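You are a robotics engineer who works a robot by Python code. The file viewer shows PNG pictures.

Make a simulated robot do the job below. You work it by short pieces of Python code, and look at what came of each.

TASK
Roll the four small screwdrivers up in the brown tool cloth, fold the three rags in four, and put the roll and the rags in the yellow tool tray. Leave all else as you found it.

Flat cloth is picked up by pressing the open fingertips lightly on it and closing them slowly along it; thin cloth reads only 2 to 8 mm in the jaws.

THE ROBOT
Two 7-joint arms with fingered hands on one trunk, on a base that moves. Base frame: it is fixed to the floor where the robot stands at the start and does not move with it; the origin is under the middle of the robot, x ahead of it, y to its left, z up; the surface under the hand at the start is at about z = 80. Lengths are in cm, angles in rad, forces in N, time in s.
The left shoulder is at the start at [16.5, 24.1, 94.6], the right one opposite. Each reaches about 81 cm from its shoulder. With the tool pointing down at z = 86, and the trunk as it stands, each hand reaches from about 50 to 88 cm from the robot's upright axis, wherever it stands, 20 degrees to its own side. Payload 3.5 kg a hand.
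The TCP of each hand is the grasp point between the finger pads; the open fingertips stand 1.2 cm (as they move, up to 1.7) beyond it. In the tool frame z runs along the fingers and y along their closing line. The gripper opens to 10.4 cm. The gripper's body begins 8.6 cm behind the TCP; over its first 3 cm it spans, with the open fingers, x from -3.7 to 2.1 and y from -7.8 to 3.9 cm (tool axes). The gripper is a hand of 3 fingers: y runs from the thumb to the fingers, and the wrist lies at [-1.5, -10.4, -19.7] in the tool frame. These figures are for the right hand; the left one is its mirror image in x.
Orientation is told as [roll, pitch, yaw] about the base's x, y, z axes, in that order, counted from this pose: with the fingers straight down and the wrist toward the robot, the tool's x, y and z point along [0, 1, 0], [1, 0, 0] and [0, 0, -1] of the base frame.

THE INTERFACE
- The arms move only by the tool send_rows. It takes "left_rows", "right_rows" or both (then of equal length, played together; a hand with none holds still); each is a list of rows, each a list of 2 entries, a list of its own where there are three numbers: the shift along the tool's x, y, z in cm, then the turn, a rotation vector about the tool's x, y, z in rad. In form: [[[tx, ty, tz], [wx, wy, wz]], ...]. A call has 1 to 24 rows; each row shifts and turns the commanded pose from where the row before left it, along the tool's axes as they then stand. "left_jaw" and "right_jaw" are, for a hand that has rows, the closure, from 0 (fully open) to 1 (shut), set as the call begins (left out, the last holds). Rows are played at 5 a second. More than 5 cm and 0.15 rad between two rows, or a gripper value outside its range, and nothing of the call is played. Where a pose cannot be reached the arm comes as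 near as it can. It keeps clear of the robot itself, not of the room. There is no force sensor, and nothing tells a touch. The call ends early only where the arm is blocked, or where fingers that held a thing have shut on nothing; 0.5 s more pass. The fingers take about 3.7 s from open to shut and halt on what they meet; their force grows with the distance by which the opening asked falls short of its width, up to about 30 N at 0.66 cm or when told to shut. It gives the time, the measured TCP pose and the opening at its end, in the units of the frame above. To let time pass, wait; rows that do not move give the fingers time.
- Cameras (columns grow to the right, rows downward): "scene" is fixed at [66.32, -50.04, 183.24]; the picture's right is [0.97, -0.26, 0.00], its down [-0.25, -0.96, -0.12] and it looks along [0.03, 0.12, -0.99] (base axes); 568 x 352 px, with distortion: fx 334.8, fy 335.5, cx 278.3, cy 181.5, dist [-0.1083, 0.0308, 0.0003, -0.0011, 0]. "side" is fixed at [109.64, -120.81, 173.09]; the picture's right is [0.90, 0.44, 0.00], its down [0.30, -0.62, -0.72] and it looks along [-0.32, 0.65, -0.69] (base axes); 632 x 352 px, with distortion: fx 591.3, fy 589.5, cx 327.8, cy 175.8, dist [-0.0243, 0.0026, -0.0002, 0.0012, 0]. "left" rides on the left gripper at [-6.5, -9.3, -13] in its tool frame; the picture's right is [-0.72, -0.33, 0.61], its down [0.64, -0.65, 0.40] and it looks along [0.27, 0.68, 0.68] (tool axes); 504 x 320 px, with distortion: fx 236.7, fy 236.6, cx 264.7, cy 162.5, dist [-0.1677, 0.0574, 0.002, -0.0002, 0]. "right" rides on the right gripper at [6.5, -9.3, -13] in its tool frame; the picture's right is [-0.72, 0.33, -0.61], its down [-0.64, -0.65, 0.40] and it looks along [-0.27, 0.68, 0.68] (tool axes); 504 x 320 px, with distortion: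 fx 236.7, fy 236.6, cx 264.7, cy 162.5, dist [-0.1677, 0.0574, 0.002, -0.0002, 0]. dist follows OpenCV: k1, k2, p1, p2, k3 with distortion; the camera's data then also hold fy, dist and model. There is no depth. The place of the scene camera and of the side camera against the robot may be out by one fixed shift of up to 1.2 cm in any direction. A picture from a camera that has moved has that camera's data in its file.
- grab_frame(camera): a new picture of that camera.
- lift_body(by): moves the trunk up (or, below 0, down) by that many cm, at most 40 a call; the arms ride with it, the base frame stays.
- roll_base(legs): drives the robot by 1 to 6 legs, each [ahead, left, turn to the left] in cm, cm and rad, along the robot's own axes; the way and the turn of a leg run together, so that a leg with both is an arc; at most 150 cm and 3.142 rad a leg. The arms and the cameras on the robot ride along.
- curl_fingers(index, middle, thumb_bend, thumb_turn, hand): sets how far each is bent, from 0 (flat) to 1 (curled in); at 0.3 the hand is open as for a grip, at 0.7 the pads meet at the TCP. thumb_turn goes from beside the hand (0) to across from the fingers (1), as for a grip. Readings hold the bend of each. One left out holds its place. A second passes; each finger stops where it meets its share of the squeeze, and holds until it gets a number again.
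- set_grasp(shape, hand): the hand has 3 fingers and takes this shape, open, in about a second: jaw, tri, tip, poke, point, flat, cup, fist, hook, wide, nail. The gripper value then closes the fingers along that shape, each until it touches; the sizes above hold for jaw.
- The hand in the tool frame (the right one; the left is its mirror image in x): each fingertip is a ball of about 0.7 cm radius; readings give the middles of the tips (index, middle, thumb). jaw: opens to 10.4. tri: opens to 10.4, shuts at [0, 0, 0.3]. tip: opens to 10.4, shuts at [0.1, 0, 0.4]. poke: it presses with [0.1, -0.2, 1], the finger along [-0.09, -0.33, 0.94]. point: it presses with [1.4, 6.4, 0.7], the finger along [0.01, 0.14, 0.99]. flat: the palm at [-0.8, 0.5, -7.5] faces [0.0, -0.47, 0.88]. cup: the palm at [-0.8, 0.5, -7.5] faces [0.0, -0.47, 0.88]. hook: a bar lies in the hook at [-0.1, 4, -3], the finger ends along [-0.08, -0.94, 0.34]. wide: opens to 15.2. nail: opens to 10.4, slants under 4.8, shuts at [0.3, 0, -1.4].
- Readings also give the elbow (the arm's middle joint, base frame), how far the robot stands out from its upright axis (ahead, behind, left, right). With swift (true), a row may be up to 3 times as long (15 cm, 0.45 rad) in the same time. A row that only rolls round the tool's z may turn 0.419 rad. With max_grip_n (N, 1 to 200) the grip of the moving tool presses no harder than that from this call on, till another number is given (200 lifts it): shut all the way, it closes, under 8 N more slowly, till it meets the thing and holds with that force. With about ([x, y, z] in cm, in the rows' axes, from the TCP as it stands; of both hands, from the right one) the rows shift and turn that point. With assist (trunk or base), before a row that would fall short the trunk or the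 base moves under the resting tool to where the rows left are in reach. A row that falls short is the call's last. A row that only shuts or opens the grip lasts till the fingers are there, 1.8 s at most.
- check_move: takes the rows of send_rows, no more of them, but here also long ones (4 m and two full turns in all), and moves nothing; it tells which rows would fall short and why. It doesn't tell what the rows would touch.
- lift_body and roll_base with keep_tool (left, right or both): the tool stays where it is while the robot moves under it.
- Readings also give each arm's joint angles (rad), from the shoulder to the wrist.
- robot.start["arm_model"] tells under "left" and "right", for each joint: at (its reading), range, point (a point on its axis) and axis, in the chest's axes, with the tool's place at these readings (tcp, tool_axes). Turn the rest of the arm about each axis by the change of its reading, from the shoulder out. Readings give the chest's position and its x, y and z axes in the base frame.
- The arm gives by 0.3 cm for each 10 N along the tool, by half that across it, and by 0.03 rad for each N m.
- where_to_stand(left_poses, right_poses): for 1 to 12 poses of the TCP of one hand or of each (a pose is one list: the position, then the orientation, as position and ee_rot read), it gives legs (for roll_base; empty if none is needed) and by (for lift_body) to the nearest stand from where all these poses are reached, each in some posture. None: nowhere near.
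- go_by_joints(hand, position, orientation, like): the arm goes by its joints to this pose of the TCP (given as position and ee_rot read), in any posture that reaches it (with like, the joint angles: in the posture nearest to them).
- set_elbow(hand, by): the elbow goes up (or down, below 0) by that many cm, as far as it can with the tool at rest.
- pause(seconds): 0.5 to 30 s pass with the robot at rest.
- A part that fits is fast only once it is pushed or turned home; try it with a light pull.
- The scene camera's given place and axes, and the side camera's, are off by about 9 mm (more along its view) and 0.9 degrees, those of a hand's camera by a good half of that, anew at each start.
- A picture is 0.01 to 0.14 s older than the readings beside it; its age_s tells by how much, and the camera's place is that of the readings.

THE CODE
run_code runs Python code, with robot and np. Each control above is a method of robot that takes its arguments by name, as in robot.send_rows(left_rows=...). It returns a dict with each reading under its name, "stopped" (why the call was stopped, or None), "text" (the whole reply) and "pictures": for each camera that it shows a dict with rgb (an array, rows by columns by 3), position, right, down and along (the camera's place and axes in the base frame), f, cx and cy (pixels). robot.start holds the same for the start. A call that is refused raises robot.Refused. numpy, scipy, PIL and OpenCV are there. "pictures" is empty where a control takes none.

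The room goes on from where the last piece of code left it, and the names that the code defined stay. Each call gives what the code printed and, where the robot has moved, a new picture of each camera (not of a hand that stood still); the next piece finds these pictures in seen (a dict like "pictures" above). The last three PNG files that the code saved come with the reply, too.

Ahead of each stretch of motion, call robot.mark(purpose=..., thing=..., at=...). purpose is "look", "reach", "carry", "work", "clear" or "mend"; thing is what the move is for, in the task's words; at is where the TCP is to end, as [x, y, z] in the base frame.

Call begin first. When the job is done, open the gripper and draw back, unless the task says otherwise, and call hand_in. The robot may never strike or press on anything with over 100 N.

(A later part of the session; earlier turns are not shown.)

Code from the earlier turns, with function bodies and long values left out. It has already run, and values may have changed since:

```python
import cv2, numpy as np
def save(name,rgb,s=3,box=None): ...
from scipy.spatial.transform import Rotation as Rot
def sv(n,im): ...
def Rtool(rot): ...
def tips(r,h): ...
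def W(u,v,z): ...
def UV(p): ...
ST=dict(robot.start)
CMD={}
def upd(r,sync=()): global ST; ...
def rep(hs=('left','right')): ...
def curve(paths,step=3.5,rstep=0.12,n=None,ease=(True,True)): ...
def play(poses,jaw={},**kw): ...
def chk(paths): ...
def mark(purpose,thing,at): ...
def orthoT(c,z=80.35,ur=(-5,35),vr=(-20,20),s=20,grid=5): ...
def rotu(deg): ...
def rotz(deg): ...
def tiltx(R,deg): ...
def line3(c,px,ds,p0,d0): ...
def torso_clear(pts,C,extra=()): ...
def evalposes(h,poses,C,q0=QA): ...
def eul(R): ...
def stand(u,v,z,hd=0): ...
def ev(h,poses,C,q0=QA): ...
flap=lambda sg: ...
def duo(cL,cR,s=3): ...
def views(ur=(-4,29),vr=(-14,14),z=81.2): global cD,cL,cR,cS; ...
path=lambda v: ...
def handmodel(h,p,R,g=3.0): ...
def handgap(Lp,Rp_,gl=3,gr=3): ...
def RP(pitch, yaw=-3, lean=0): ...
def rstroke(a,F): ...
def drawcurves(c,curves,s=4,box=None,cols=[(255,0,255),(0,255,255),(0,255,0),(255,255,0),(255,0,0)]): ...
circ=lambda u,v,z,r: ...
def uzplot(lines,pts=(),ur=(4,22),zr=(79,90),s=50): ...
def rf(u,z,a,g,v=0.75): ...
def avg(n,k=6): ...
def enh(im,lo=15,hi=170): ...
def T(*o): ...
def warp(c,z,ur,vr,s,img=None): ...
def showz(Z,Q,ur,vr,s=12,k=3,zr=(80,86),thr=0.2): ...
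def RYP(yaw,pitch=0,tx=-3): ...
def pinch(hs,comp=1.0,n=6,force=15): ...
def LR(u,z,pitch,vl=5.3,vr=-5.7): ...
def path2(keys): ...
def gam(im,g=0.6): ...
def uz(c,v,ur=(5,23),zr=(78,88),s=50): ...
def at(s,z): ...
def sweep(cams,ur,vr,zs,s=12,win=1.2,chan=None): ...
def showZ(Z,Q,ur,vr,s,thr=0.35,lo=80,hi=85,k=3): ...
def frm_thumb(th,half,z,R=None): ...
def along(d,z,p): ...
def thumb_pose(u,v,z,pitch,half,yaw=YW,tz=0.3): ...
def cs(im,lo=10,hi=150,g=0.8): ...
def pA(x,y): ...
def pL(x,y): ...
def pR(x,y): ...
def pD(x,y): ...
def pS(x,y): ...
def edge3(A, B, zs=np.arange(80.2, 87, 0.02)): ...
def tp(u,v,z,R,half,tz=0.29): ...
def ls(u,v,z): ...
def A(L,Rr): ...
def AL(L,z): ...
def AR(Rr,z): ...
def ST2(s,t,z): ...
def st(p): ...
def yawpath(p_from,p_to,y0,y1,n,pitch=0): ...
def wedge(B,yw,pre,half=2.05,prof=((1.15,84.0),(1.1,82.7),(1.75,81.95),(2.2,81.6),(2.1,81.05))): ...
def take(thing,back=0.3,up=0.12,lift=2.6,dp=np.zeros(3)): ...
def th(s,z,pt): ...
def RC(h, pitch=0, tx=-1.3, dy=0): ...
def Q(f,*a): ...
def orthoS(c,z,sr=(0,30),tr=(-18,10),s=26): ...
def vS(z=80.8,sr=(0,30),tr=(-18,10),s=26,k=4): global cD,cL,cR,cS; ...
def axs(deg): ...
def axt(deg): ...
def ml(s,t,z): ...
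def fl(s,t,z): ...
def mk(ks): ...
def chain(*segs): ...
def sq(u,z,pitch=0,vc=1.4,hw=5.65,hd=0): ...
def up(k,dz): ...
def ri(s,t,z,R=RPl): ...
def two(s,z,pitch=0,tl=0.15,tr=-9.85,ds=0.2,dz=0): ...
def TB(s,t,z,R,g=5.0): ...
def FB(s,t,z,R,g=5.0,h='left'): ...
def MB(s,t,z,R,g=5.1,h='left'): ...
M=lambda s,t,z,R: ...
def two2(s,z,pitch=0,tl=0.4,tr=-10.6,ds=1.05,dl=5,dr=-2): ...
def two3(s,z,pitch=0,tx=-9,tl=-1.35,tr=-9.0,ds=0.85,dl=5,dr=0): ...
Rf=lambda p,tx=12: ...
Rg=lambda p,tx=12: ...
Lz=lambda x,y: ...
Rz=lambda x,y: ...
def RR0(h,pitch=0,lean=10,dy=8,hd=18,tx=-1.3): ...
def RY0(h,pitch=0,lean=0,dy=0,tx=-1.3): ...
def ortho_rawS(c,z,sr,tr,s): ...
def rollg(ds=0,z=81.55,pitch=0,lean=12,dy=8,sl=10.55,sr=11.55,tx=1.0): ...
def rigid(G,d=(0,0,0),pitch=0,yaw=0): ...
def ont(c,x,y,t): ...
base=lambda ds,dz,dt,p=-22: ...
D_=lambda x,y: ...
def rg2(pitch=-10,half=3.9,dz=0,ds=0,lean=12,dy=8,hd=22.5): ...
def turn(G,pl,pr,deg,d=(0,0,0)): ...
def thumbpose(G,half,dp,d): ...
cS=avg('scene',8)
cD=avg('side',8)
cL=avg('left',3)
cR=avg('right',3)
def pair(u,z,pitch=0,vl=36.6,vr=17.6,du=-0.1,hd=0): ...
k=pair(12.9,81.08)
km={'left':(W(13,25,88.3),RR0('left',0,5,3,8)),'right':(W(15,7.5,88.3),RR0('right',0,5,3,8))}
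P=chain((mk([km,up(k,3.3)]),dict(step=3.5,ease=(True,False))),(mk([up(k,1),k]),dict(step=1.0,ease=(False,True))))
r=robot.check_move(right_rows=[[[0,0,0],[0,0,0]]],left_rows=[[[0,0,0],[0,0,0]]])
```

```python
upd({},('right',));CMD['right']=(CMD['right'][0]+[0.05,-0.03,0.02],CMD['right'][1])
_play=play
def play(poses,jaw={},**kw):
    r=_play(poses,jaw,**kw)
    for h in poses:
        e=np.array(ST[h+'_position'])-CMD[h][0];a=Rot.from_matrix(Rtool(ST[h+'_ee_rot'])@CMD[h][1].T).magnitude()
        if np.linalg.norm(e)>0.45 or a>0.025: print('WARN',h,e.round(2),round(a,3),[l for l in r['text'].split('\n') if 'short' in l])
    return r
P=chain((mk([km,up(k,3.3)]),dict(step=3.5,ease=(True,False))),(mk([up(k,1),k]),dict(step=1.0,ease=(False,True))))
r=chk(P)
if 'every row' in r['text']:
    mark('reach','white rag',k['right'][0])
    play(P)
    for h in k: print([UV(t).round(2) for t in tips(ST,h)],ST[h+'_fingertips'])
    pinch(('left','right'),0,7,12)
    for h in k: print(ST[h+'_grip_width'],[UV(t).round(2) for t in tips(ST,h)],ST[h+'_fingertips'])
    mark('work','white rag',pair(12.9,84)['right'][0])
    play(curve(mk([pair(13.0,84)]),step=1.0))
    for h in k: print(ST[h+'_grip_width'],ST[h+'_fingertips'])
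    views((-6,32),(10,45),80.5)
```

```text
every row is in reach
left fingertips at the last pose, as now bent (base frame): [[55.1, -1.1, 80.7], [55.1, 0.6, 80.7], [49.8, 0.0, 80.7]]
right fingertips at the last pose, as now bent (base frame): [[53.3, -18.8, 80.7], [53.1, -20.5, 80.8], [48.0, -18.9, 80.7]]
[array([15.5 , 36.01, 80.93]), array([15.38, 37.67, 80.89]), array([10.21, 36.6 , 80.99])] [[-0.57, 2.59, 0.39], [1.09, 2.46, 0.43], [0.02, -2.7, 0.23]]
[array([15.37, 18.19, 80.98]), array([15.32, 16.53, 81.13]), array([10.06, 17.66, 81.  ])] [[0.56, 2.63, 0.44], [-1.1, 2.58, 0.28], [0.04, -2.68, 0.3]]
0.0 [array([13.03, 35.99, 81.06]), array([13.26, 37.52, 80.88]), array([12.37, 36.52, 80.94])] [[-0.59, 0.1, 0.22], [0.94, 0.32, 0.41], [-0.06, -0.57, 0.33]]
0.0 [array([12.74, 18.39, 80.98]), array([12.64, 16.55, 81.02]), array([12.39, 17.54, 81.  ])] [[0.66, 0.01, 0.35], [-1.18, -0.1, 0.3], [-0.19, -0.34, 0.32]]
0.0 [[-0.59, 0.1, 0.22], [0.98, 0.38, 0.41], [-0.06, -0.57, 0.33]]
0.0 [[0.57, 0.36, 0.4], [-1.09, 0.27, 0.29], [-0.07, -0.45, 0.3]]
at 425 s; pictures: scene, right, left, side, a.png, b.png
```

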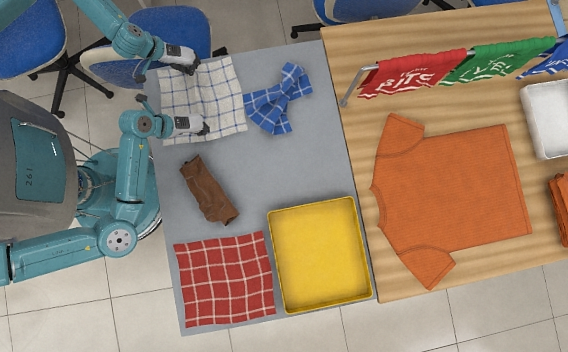

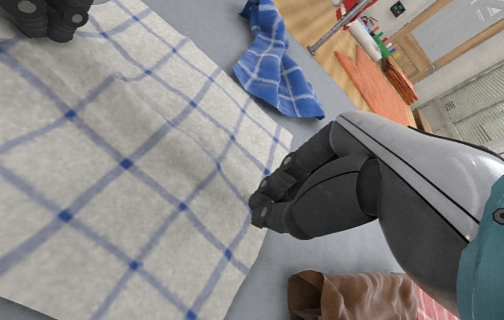

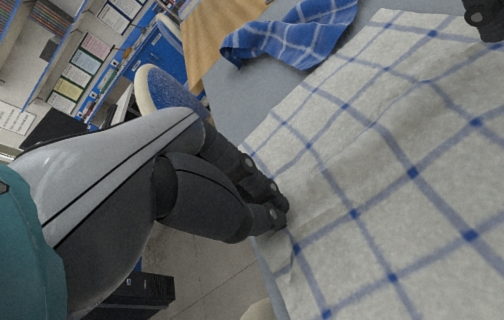

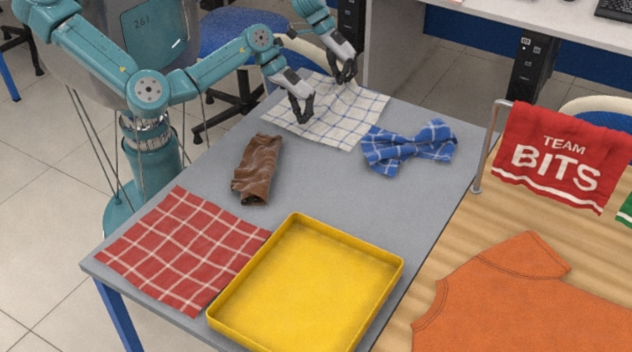

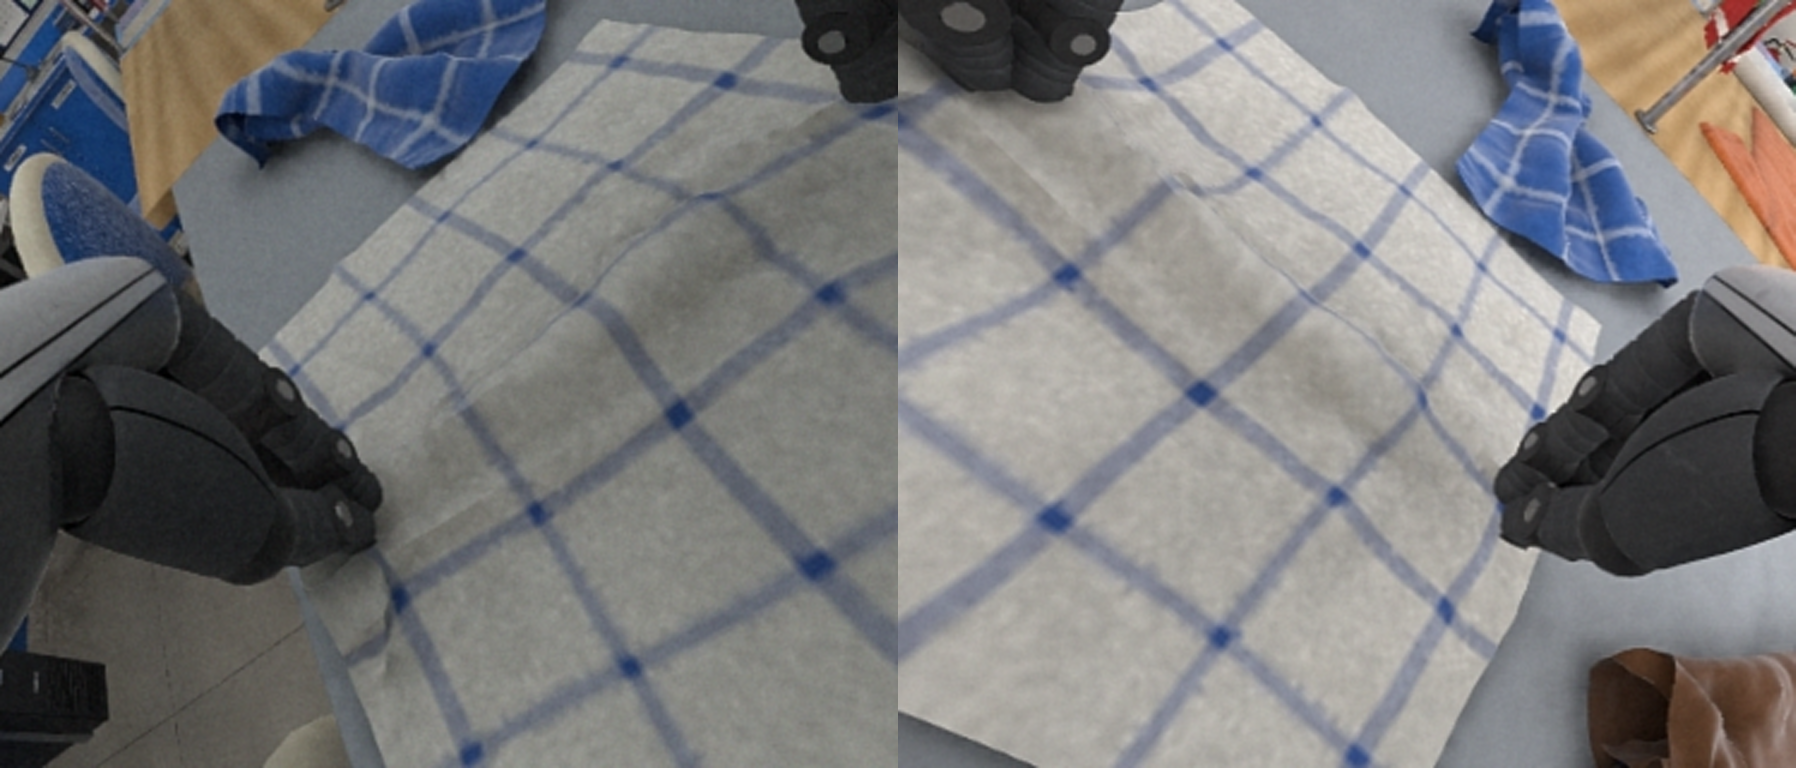

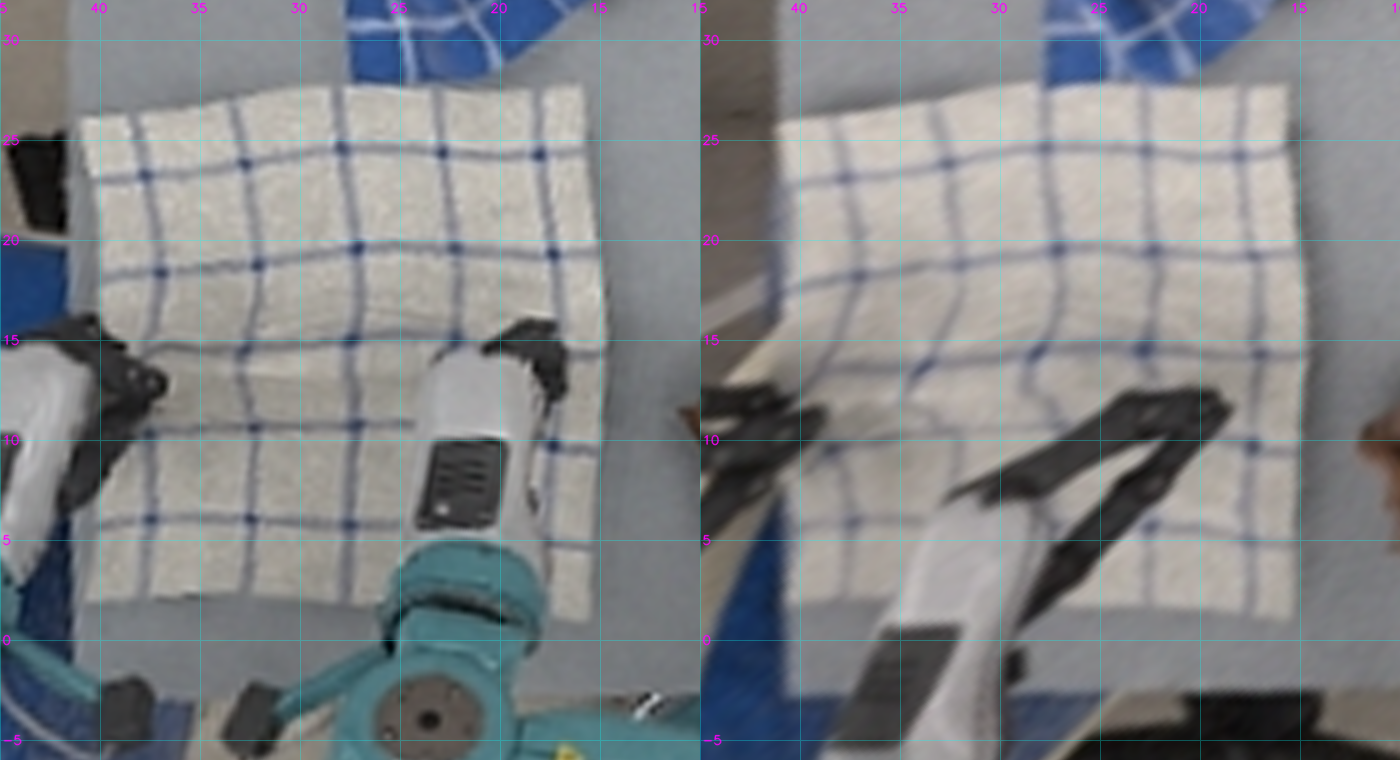

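```python
def pair(u,z,pitch=0,vl=37.2,vr=18.2,du=0.5,hd=0,tx=-0.5):
    c=W(u,(vl+vr)/2,z);Rz_=rotz(hd)
    return {'left':(c+Rz_@(W(u,vl,z)-c),Rz_@RY0('left',pitch,tx=tx)),'right':(c+Rz_@(W(u+du,vr,z)-c),Rz_@RY0('right',pitch,tx=tx))}
k=pair(14.0,81.03)
mark('mend','white rag',k['right'][0])
P=curve(mk([up(k,2.6),up(k,1),k]),n=12)
play(P,{'left':0.5,'right':0.5})
for h in k: print([UV(t).round(2) for t in tips(ST,h)],ST[h+'_fingertips'])
pinch(('left','right'),2.6,12,12)
for h in k: print(ST[h+'_grip_width'],[UV(t).round(2) for t in tips(ST,h)],ST[h+'_fingertips'])
views((-6,32),(10,45),80.5)
```

```text
[array([17.38, 36.57, 80.85]), array([17.48, 38.29, 80.78]), array([10.77, 37.13, 80.92])] [[-0.59, 3.28, 0.41], [1.13, 3.39, 0.49], [-0.02, -3.32, 0.28]]
[array([17.84, 18.87, 80.95]), array([17.84, 17.2 , 80.99]), array([11.17, 18.28, 80.94])] [[0.61, 3.32, 0.41], [-1.06, 3.32, 0.36], [0.05, -3.35, 0.34]]
0.0 [array([16.82, 36.74, 80.88]), array([16.72, 38.31, 80.85]), array([15.48, 37.27, 80.87])] [[-0.32, 0.2, 0.4], [1.25, 0.1, 0.43], [0.21, -1.14, 0.4]]
0.0 [array([17.54, 18.8 , 80.98]), array([17.33, 17.12, 81.04]), array([16.03, 18.2 , 80.98])] [[0.5, 0.42, 0.42], [-1.18, 0.21, 0.34], [-0.09, -1.09, 0.39]]
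at 431 s; pictures: scene, right, left, side, a.png, b.png
```

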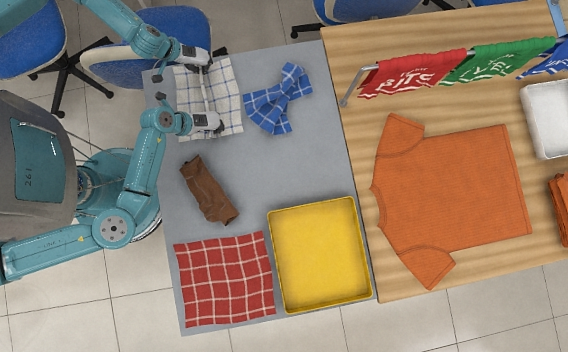

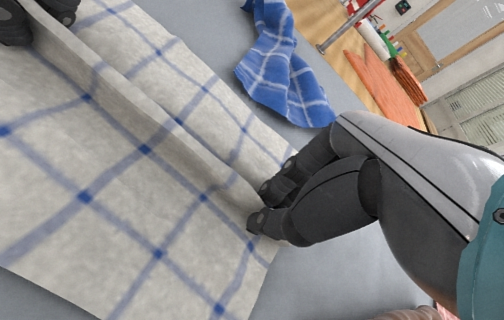

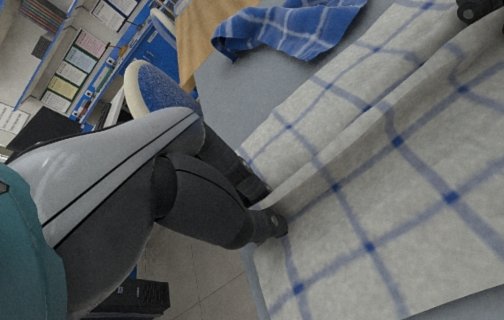

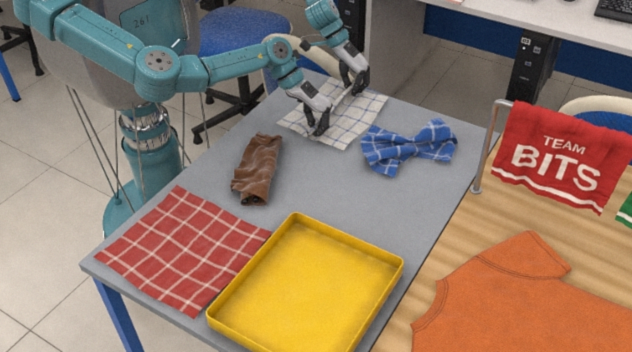

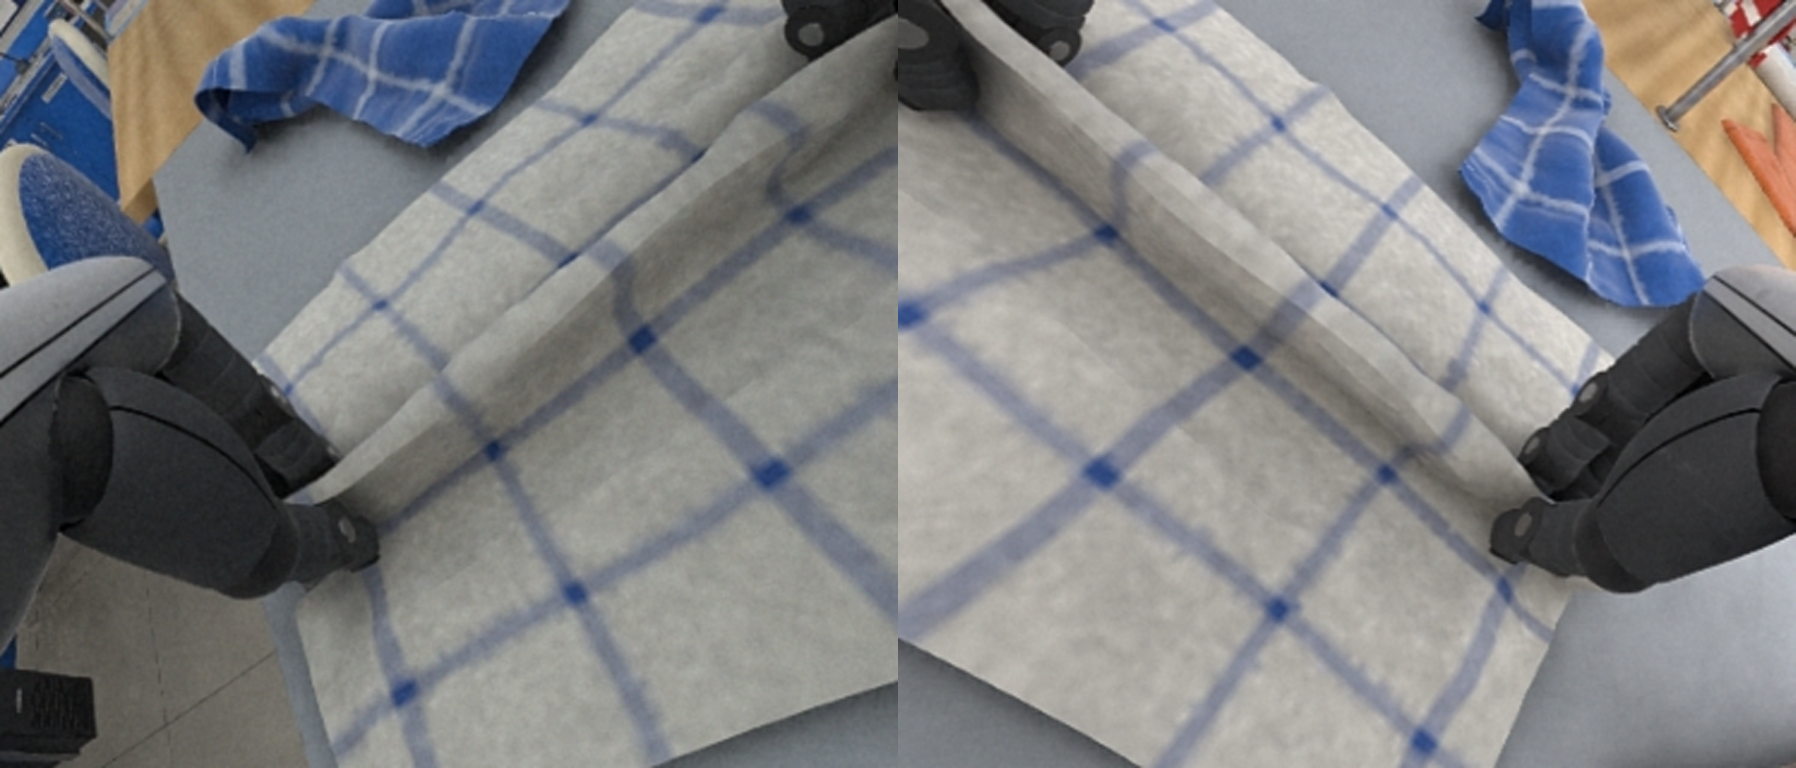

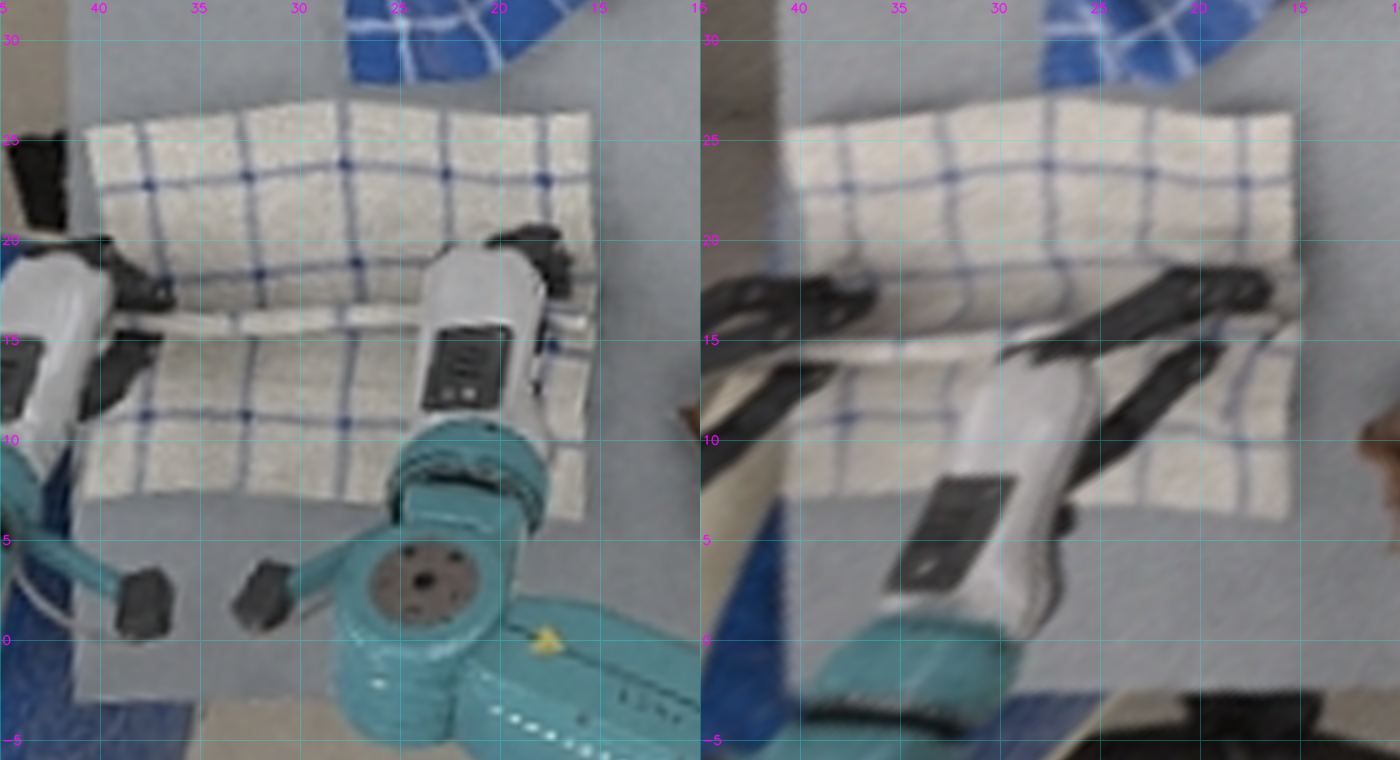

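```python
ks=[pair(16.9,84,vl=37.2,vr=18.1),pair(17.6,89,vl=37.0,vr=17.75,du=0.3),pair(18.5,93.6,vl=36.7,vr=17.4,du=0.2)]
P=curve(mk(ks),step=2.2)
r=chk(P)
if 'every row' in r['text']:
    mark('work','white rag',ks[-1]['right'][0])
    play(P)
    for h in k: print(ST[h+'_grip_width'],ST[h+'_fingertips'])
    views((-6,32),(10,45),80.5)
    save('c.png',cs(cD['rgb'],20,210,0.9),6,(240,10,420,160))
```

```text
every row is in reach
left fingertips at the last pose, as now bent (base frame): [[58.4, -1.0, 93.2], [58.4, 0.5, 93.2], [57.1, -0.4, 93.2]]
right fingertips at the last pose, as now bent (base frame): [[56.9, -19.4, 93.2], [56.5, -21.1, 93.2], [55.4, -19.8, 93.2]]
0.0 [[-0.31, 0.34, 0.34], [1.25, 0.1, 0.43], [0.21, -1.14, 0.4]]
0.0 [[0.53, 0.37, 0.4], [-1.2, 0.06, 0.41], [-0.03, -1.25, 0.38]]
at 433 s; pictures: scene, right, left, side, a.png, b.png, c.png
```

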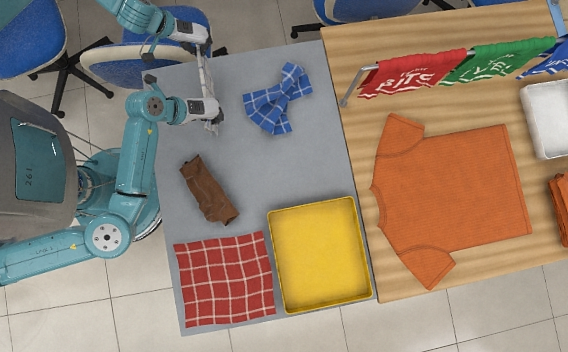

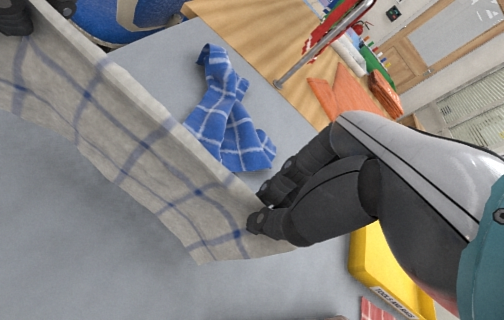

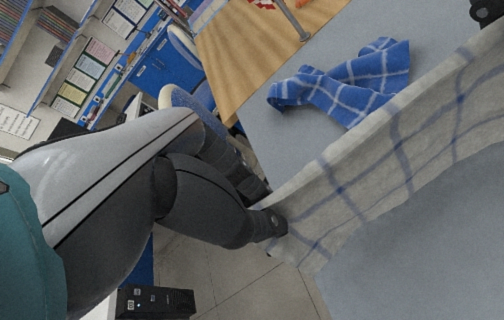

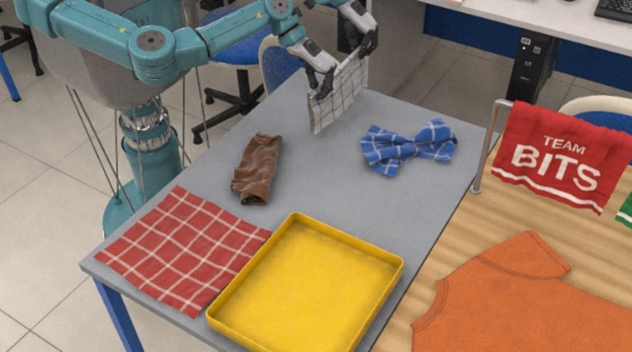

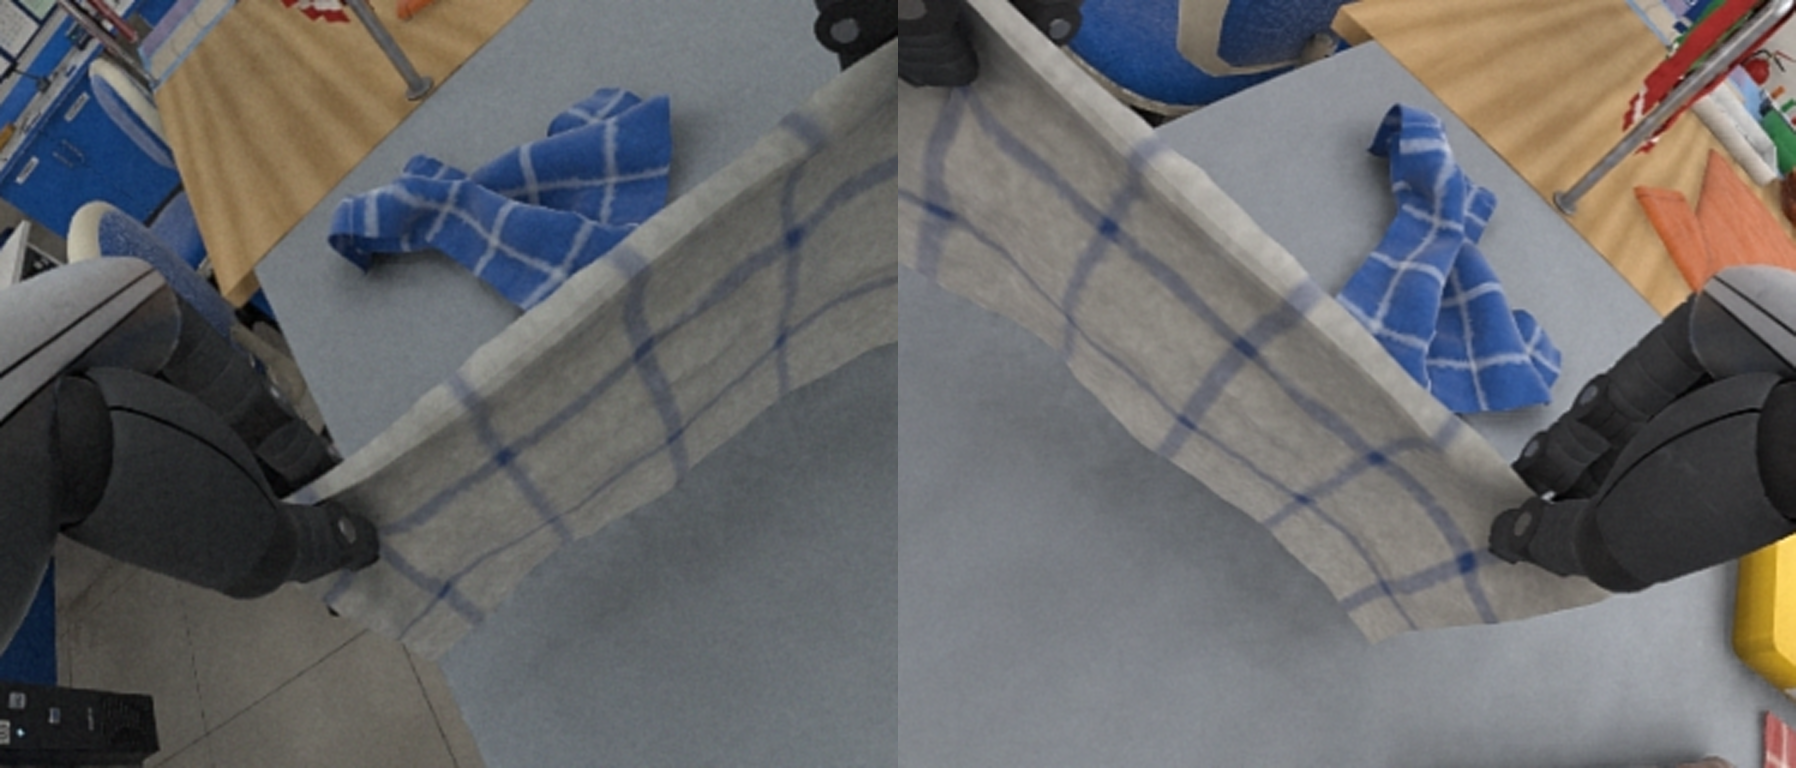

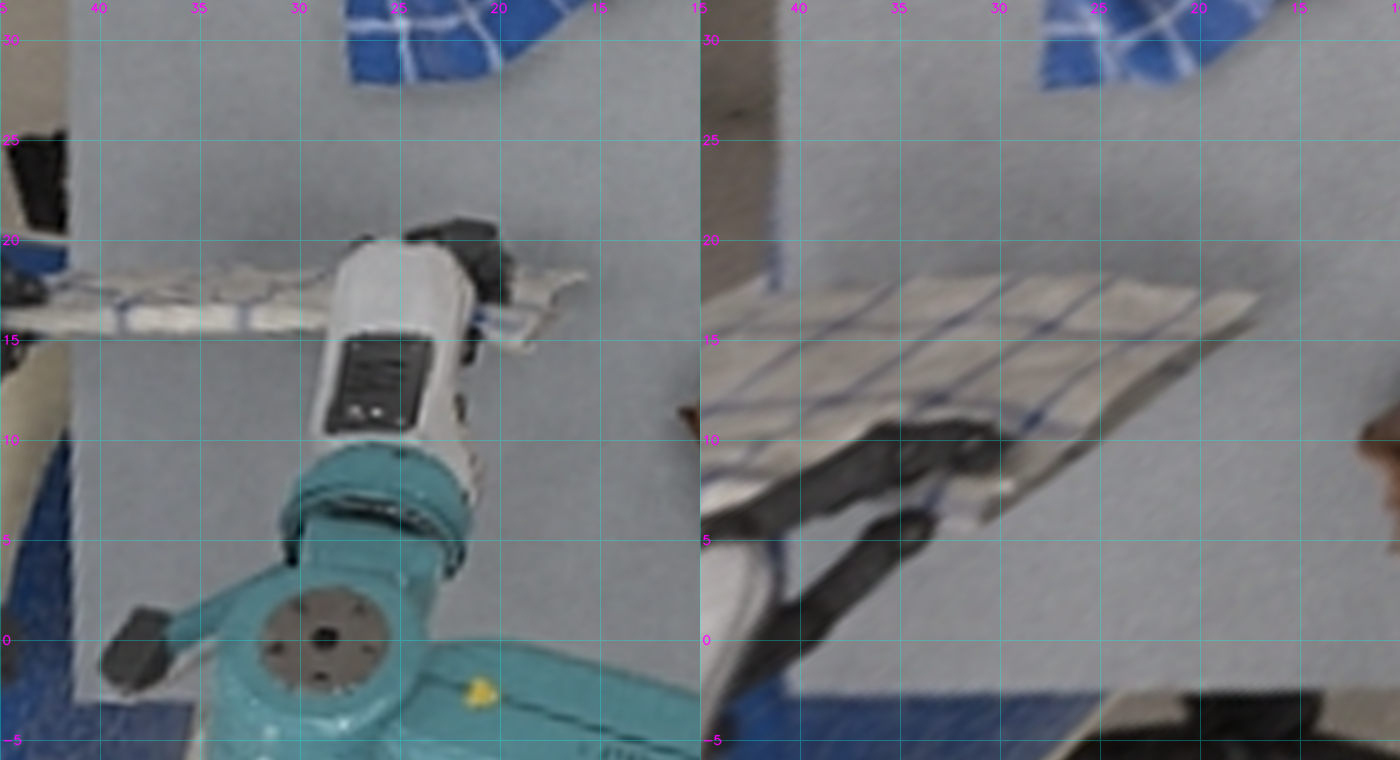

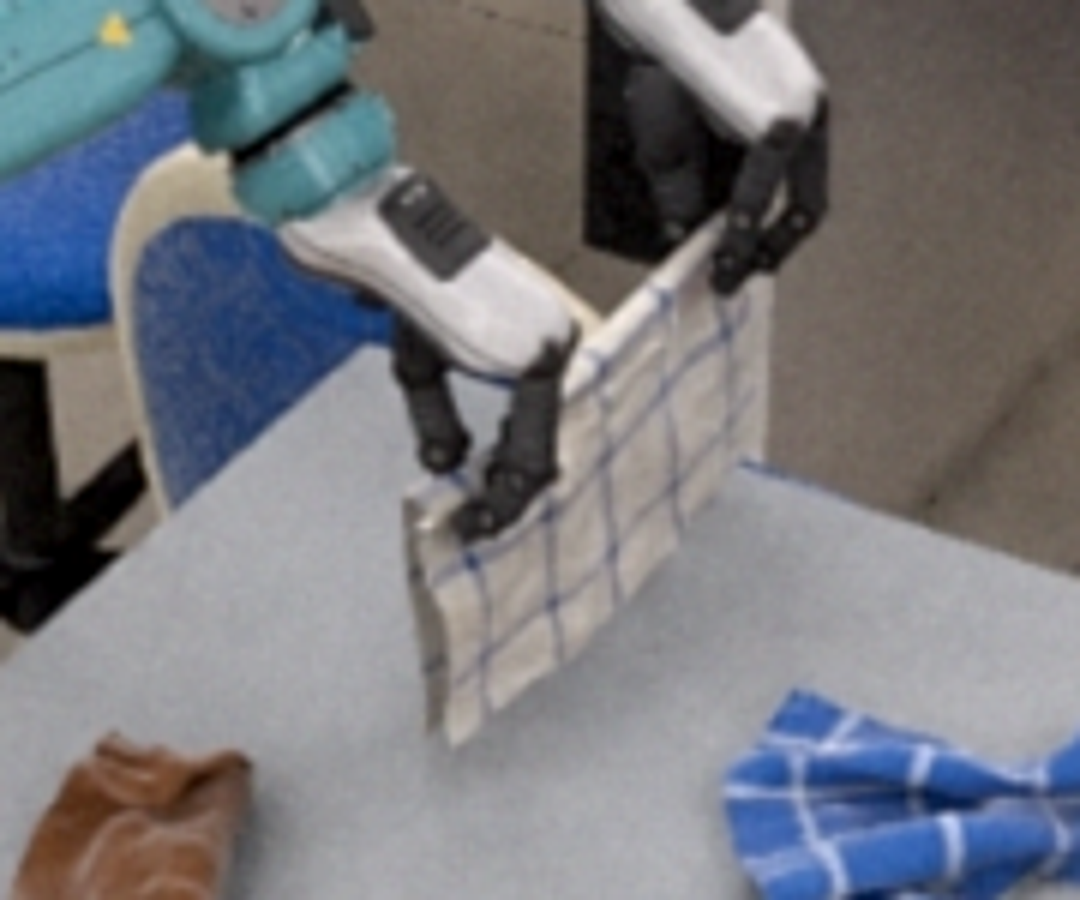

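```python
pr=lambda u,z,p=0:pair(u,z,p,vl=36.5,vr=17.2,du=0.1)
ks=[pr(17.2,91.8,-2),pr(14.5,89.8,-9),pr(11.5,87.3,-18),pr(8.8,84.5,-28),pr(7,82.25,-35)]
P=curve(mk(ks),step=1.6)
CM=dict(CMD);CMD.update(ks[-1])
P2=mk([pr(6.95,82.35,-34),pr(6.8,82.5,-32),pr(6.5,82.6,-29)])
CMD.update(pr(6.5,82.6,-29));P3=curve(mk([pr(5.2,82.8,-24),pr(4.2,84.2,-17),pr(4.5,88,-8)]),step=1.4,ease=(False,True));CMD.update(CM)
P23={h:P2[h]+P3[h] for h in P2}
r=chk(P);r2=chk({h:P[h][-6:]+P23[h] for h in P}) if False else r
if 'every row' in r['text']:
    mark('work','white rag',ks[-1]['right'][0])
    play(P)
    print(UV(np.array(ST['left_elbow'])),UV(np.array(ST['right_elbow'])))
    views((-6,32),(10,45),80.5)
    save('c.png',cs(cD['rgb'],20,210,0.9),6,(240,30,420,180))
```

```text
every row is in reach
left fingertips at the last pose, as now bent (base frame): [[47.1, -0.1, 82.1], [47.1, 1.4, 82.0], [46.0, 0.5, 81.3]]
right fingertips at the last pose, as now bent (base frame): [[45.5, -18.6, 82.1], [45.2, -20.2, 82.0], [44.3, -18.9, 81.3]]
[-21.85  61.37 104.8 ] [ -7.87 -10.66 100.6 ]
at 438 s; pictures: scene, right, left, side, a.png, b.png, c.png
```

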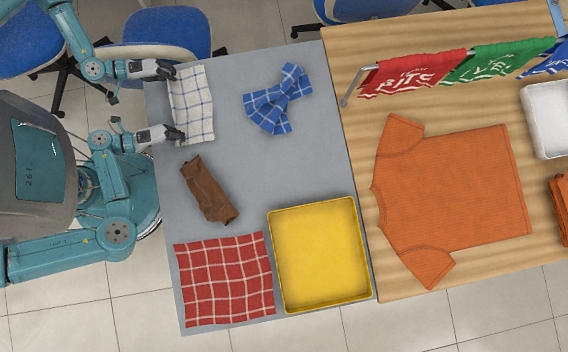

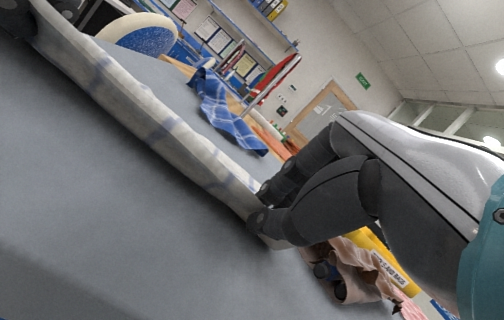

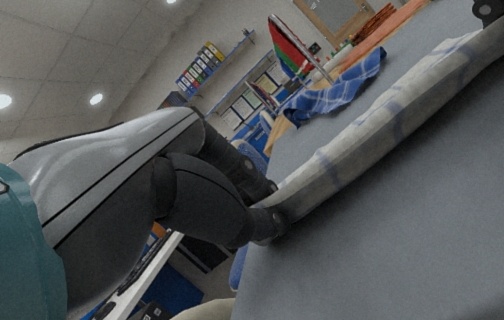

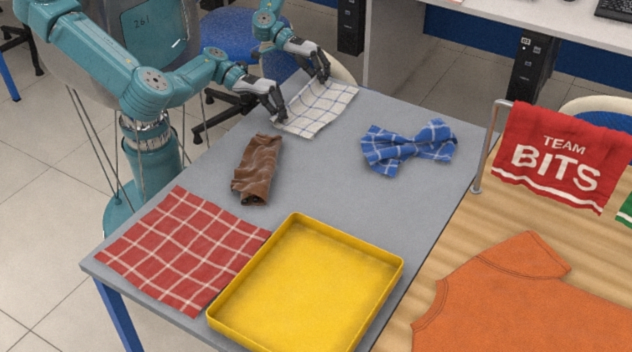

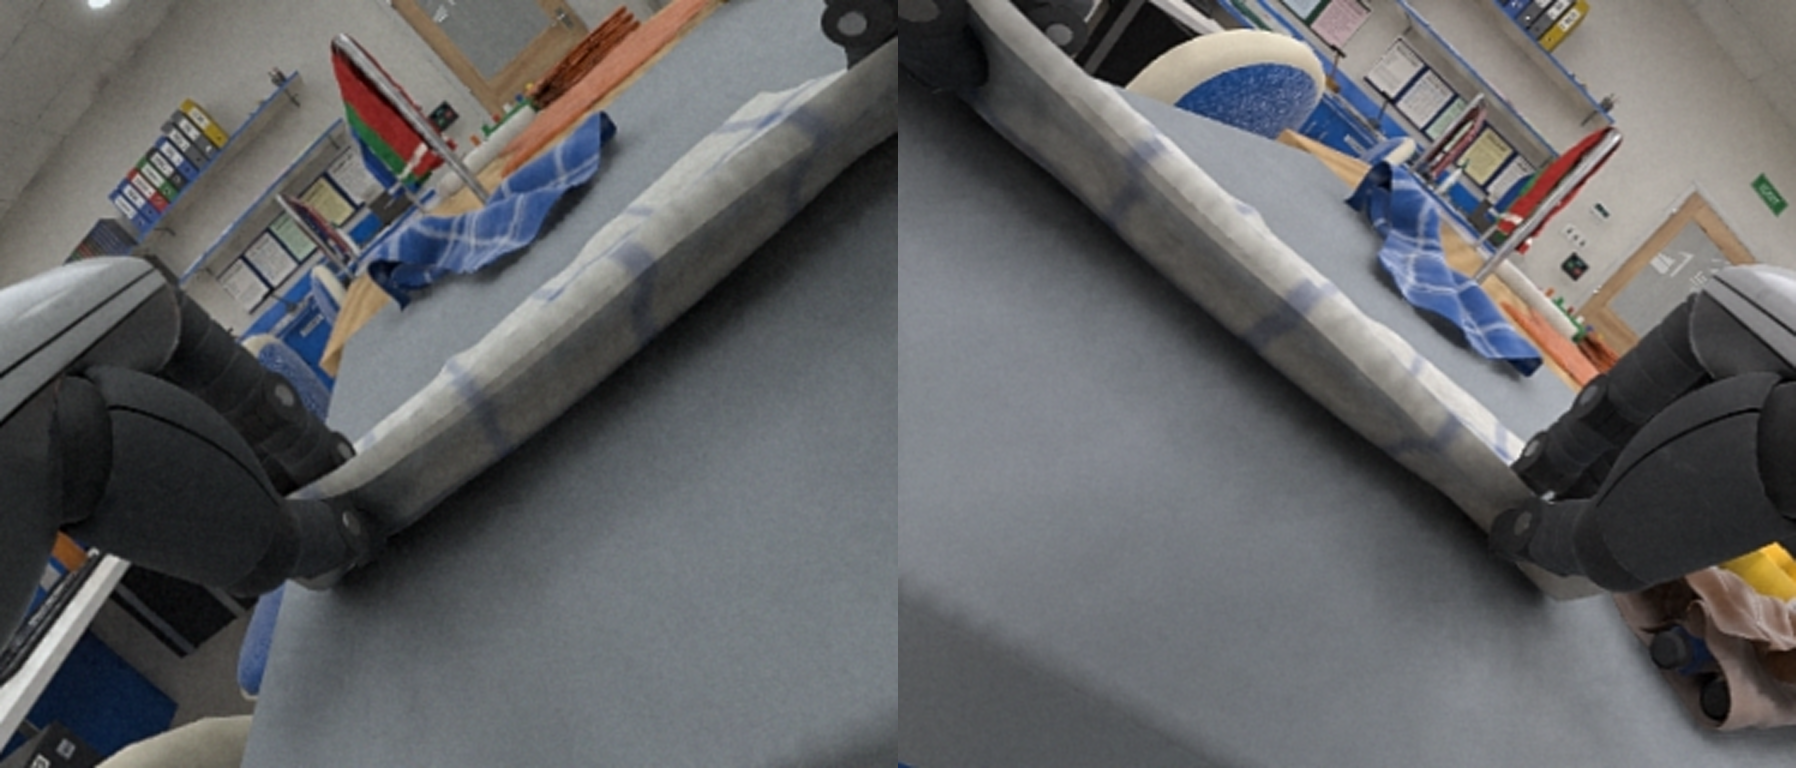

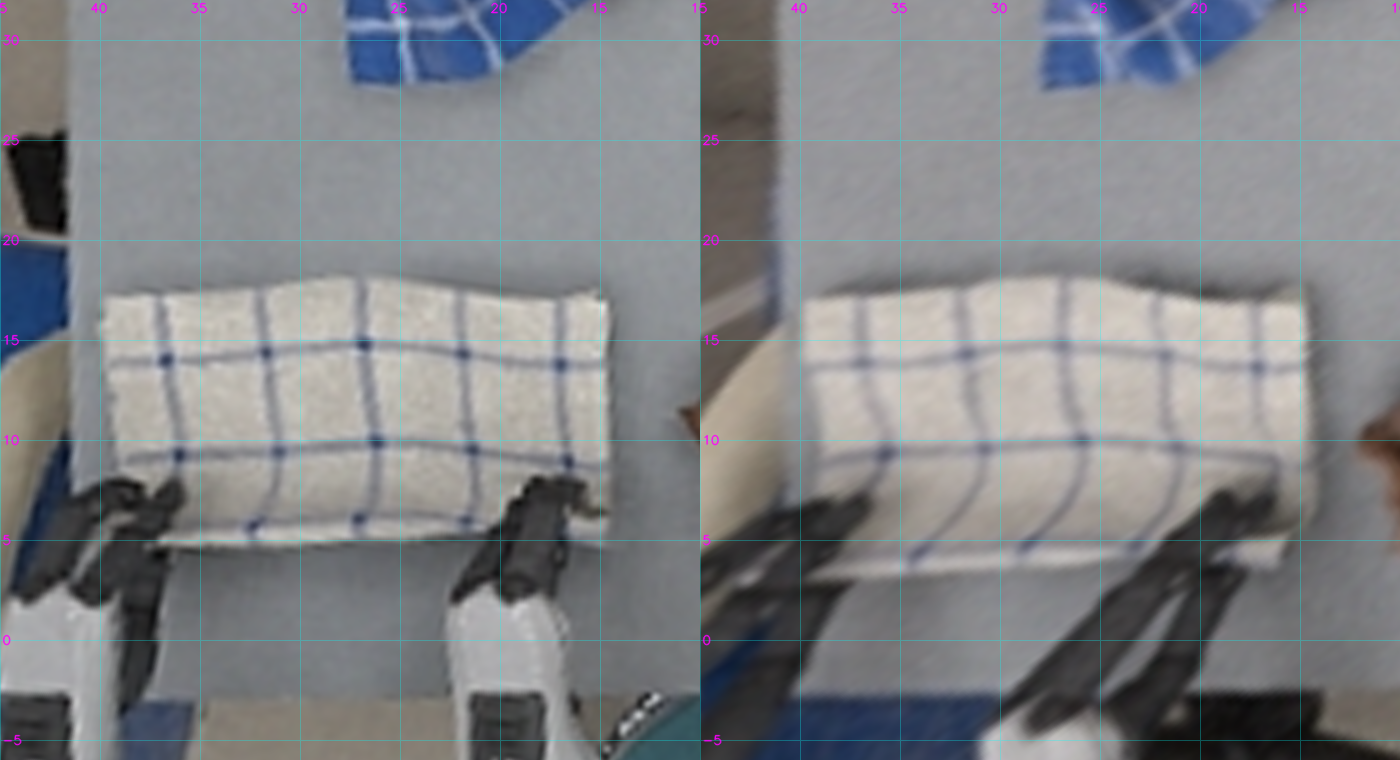

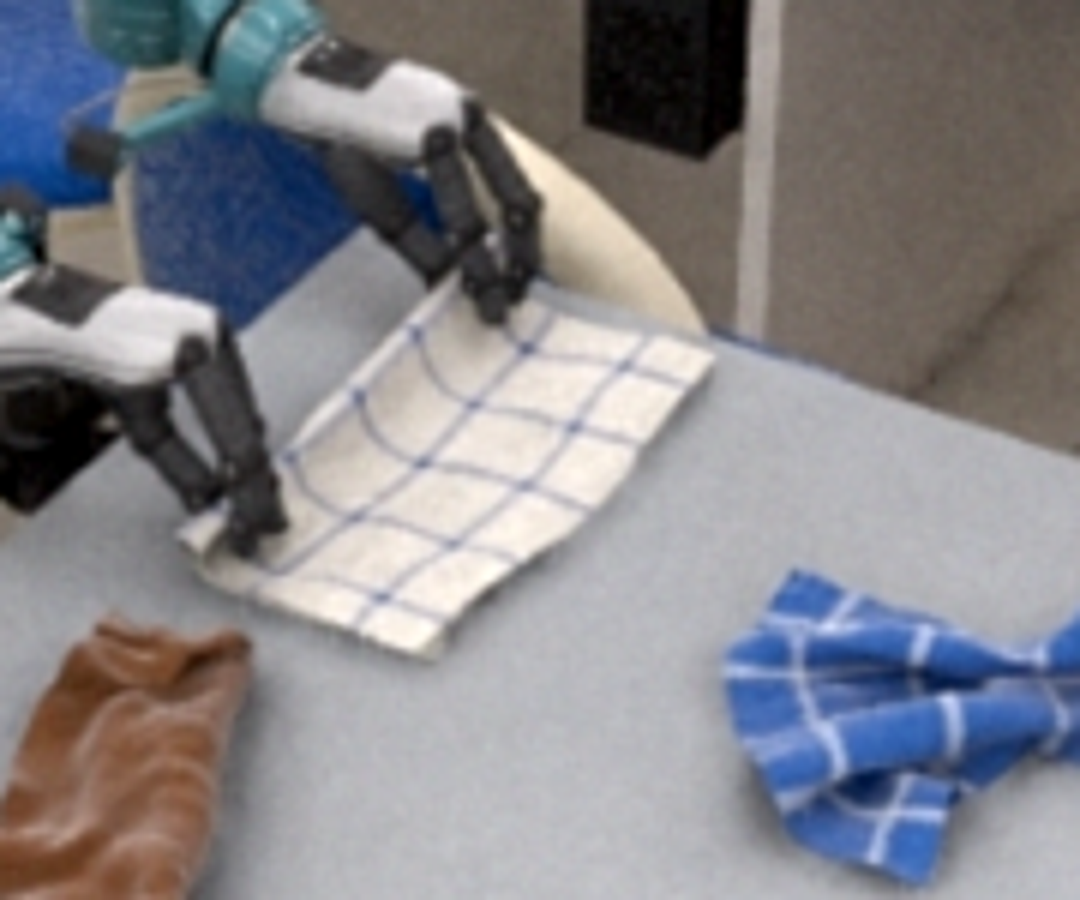

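```python
cR=avg('right',12)
save('c.png',cs(cR['rgb'],5,170,0.6),9,(290,225,420,320))
r=chk(P23)
if 'every row' in r['text']:
    mark('clear','white rag',P23['right'][-1][0])
    play(P23,{'left':0.62,'right':0.62})
    views((-6,32),(10,45),80.5)
    rep()
```

```text
every row is in reach
left fingertips at the last pose, as now bent (base frame): [[44.3, -0.4, 87.6], [44.4, 1.6, 87.6], [43.3, 0.4, 87.5]]
right fingertips at the last pose, as now bent (base frame): [[42.8, -18.3, 87.6], [42.4, -20.0, 87.6], [41.4, -18.7, 87.4]]
t 440.6 stopped: None base [-3.57, -19.63, -0.088] chest [2.09, -20.35, 117.17]
  left uvz [ 4.54 36.5  88.  ] err [ 0.04 -0.    0.  ] rot err 0.003 w 4.0 elbow [21.5, 28.9, 111.0] q [ 1.3   1.18 -1.56  2.37  0.39 -1.22  1.42]
     tips [[7.25, 35.88, 87.95], [7.36, 37.6, 88.0], [1.82, 36.54, 87.34]] tool [[-0.62, 2.67, 0.45], [1.1, 2.79, 0.42], [0.03, -2.79, 0.25]] bend [0.55, 0.55, 0.55, 1.0]
  right uvz [ 4.6  17.15 87.99] err [ 0.   -0.05 -0.01] rot err 0.004 w 3.86 elbow [29.3, -47.2, 104.3] q [ 1.3   0.1  -1.55  1.89  0.36 -1.78  1.63]
     tips [[7.35, 17.77, 87.99], [7.22, 16.07, 87.95], [1.8, 17.15, 87.22]] tool [[0.62, 2.72, 0.41], [-1.08, 2.58, 0.42], [0.01, -2.89, 0.35]] bend [0.55, 0.55, 0.56, 1.0]
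at 441 s; pictures: scene, right, left, side, c.png, a.png, b.png
```

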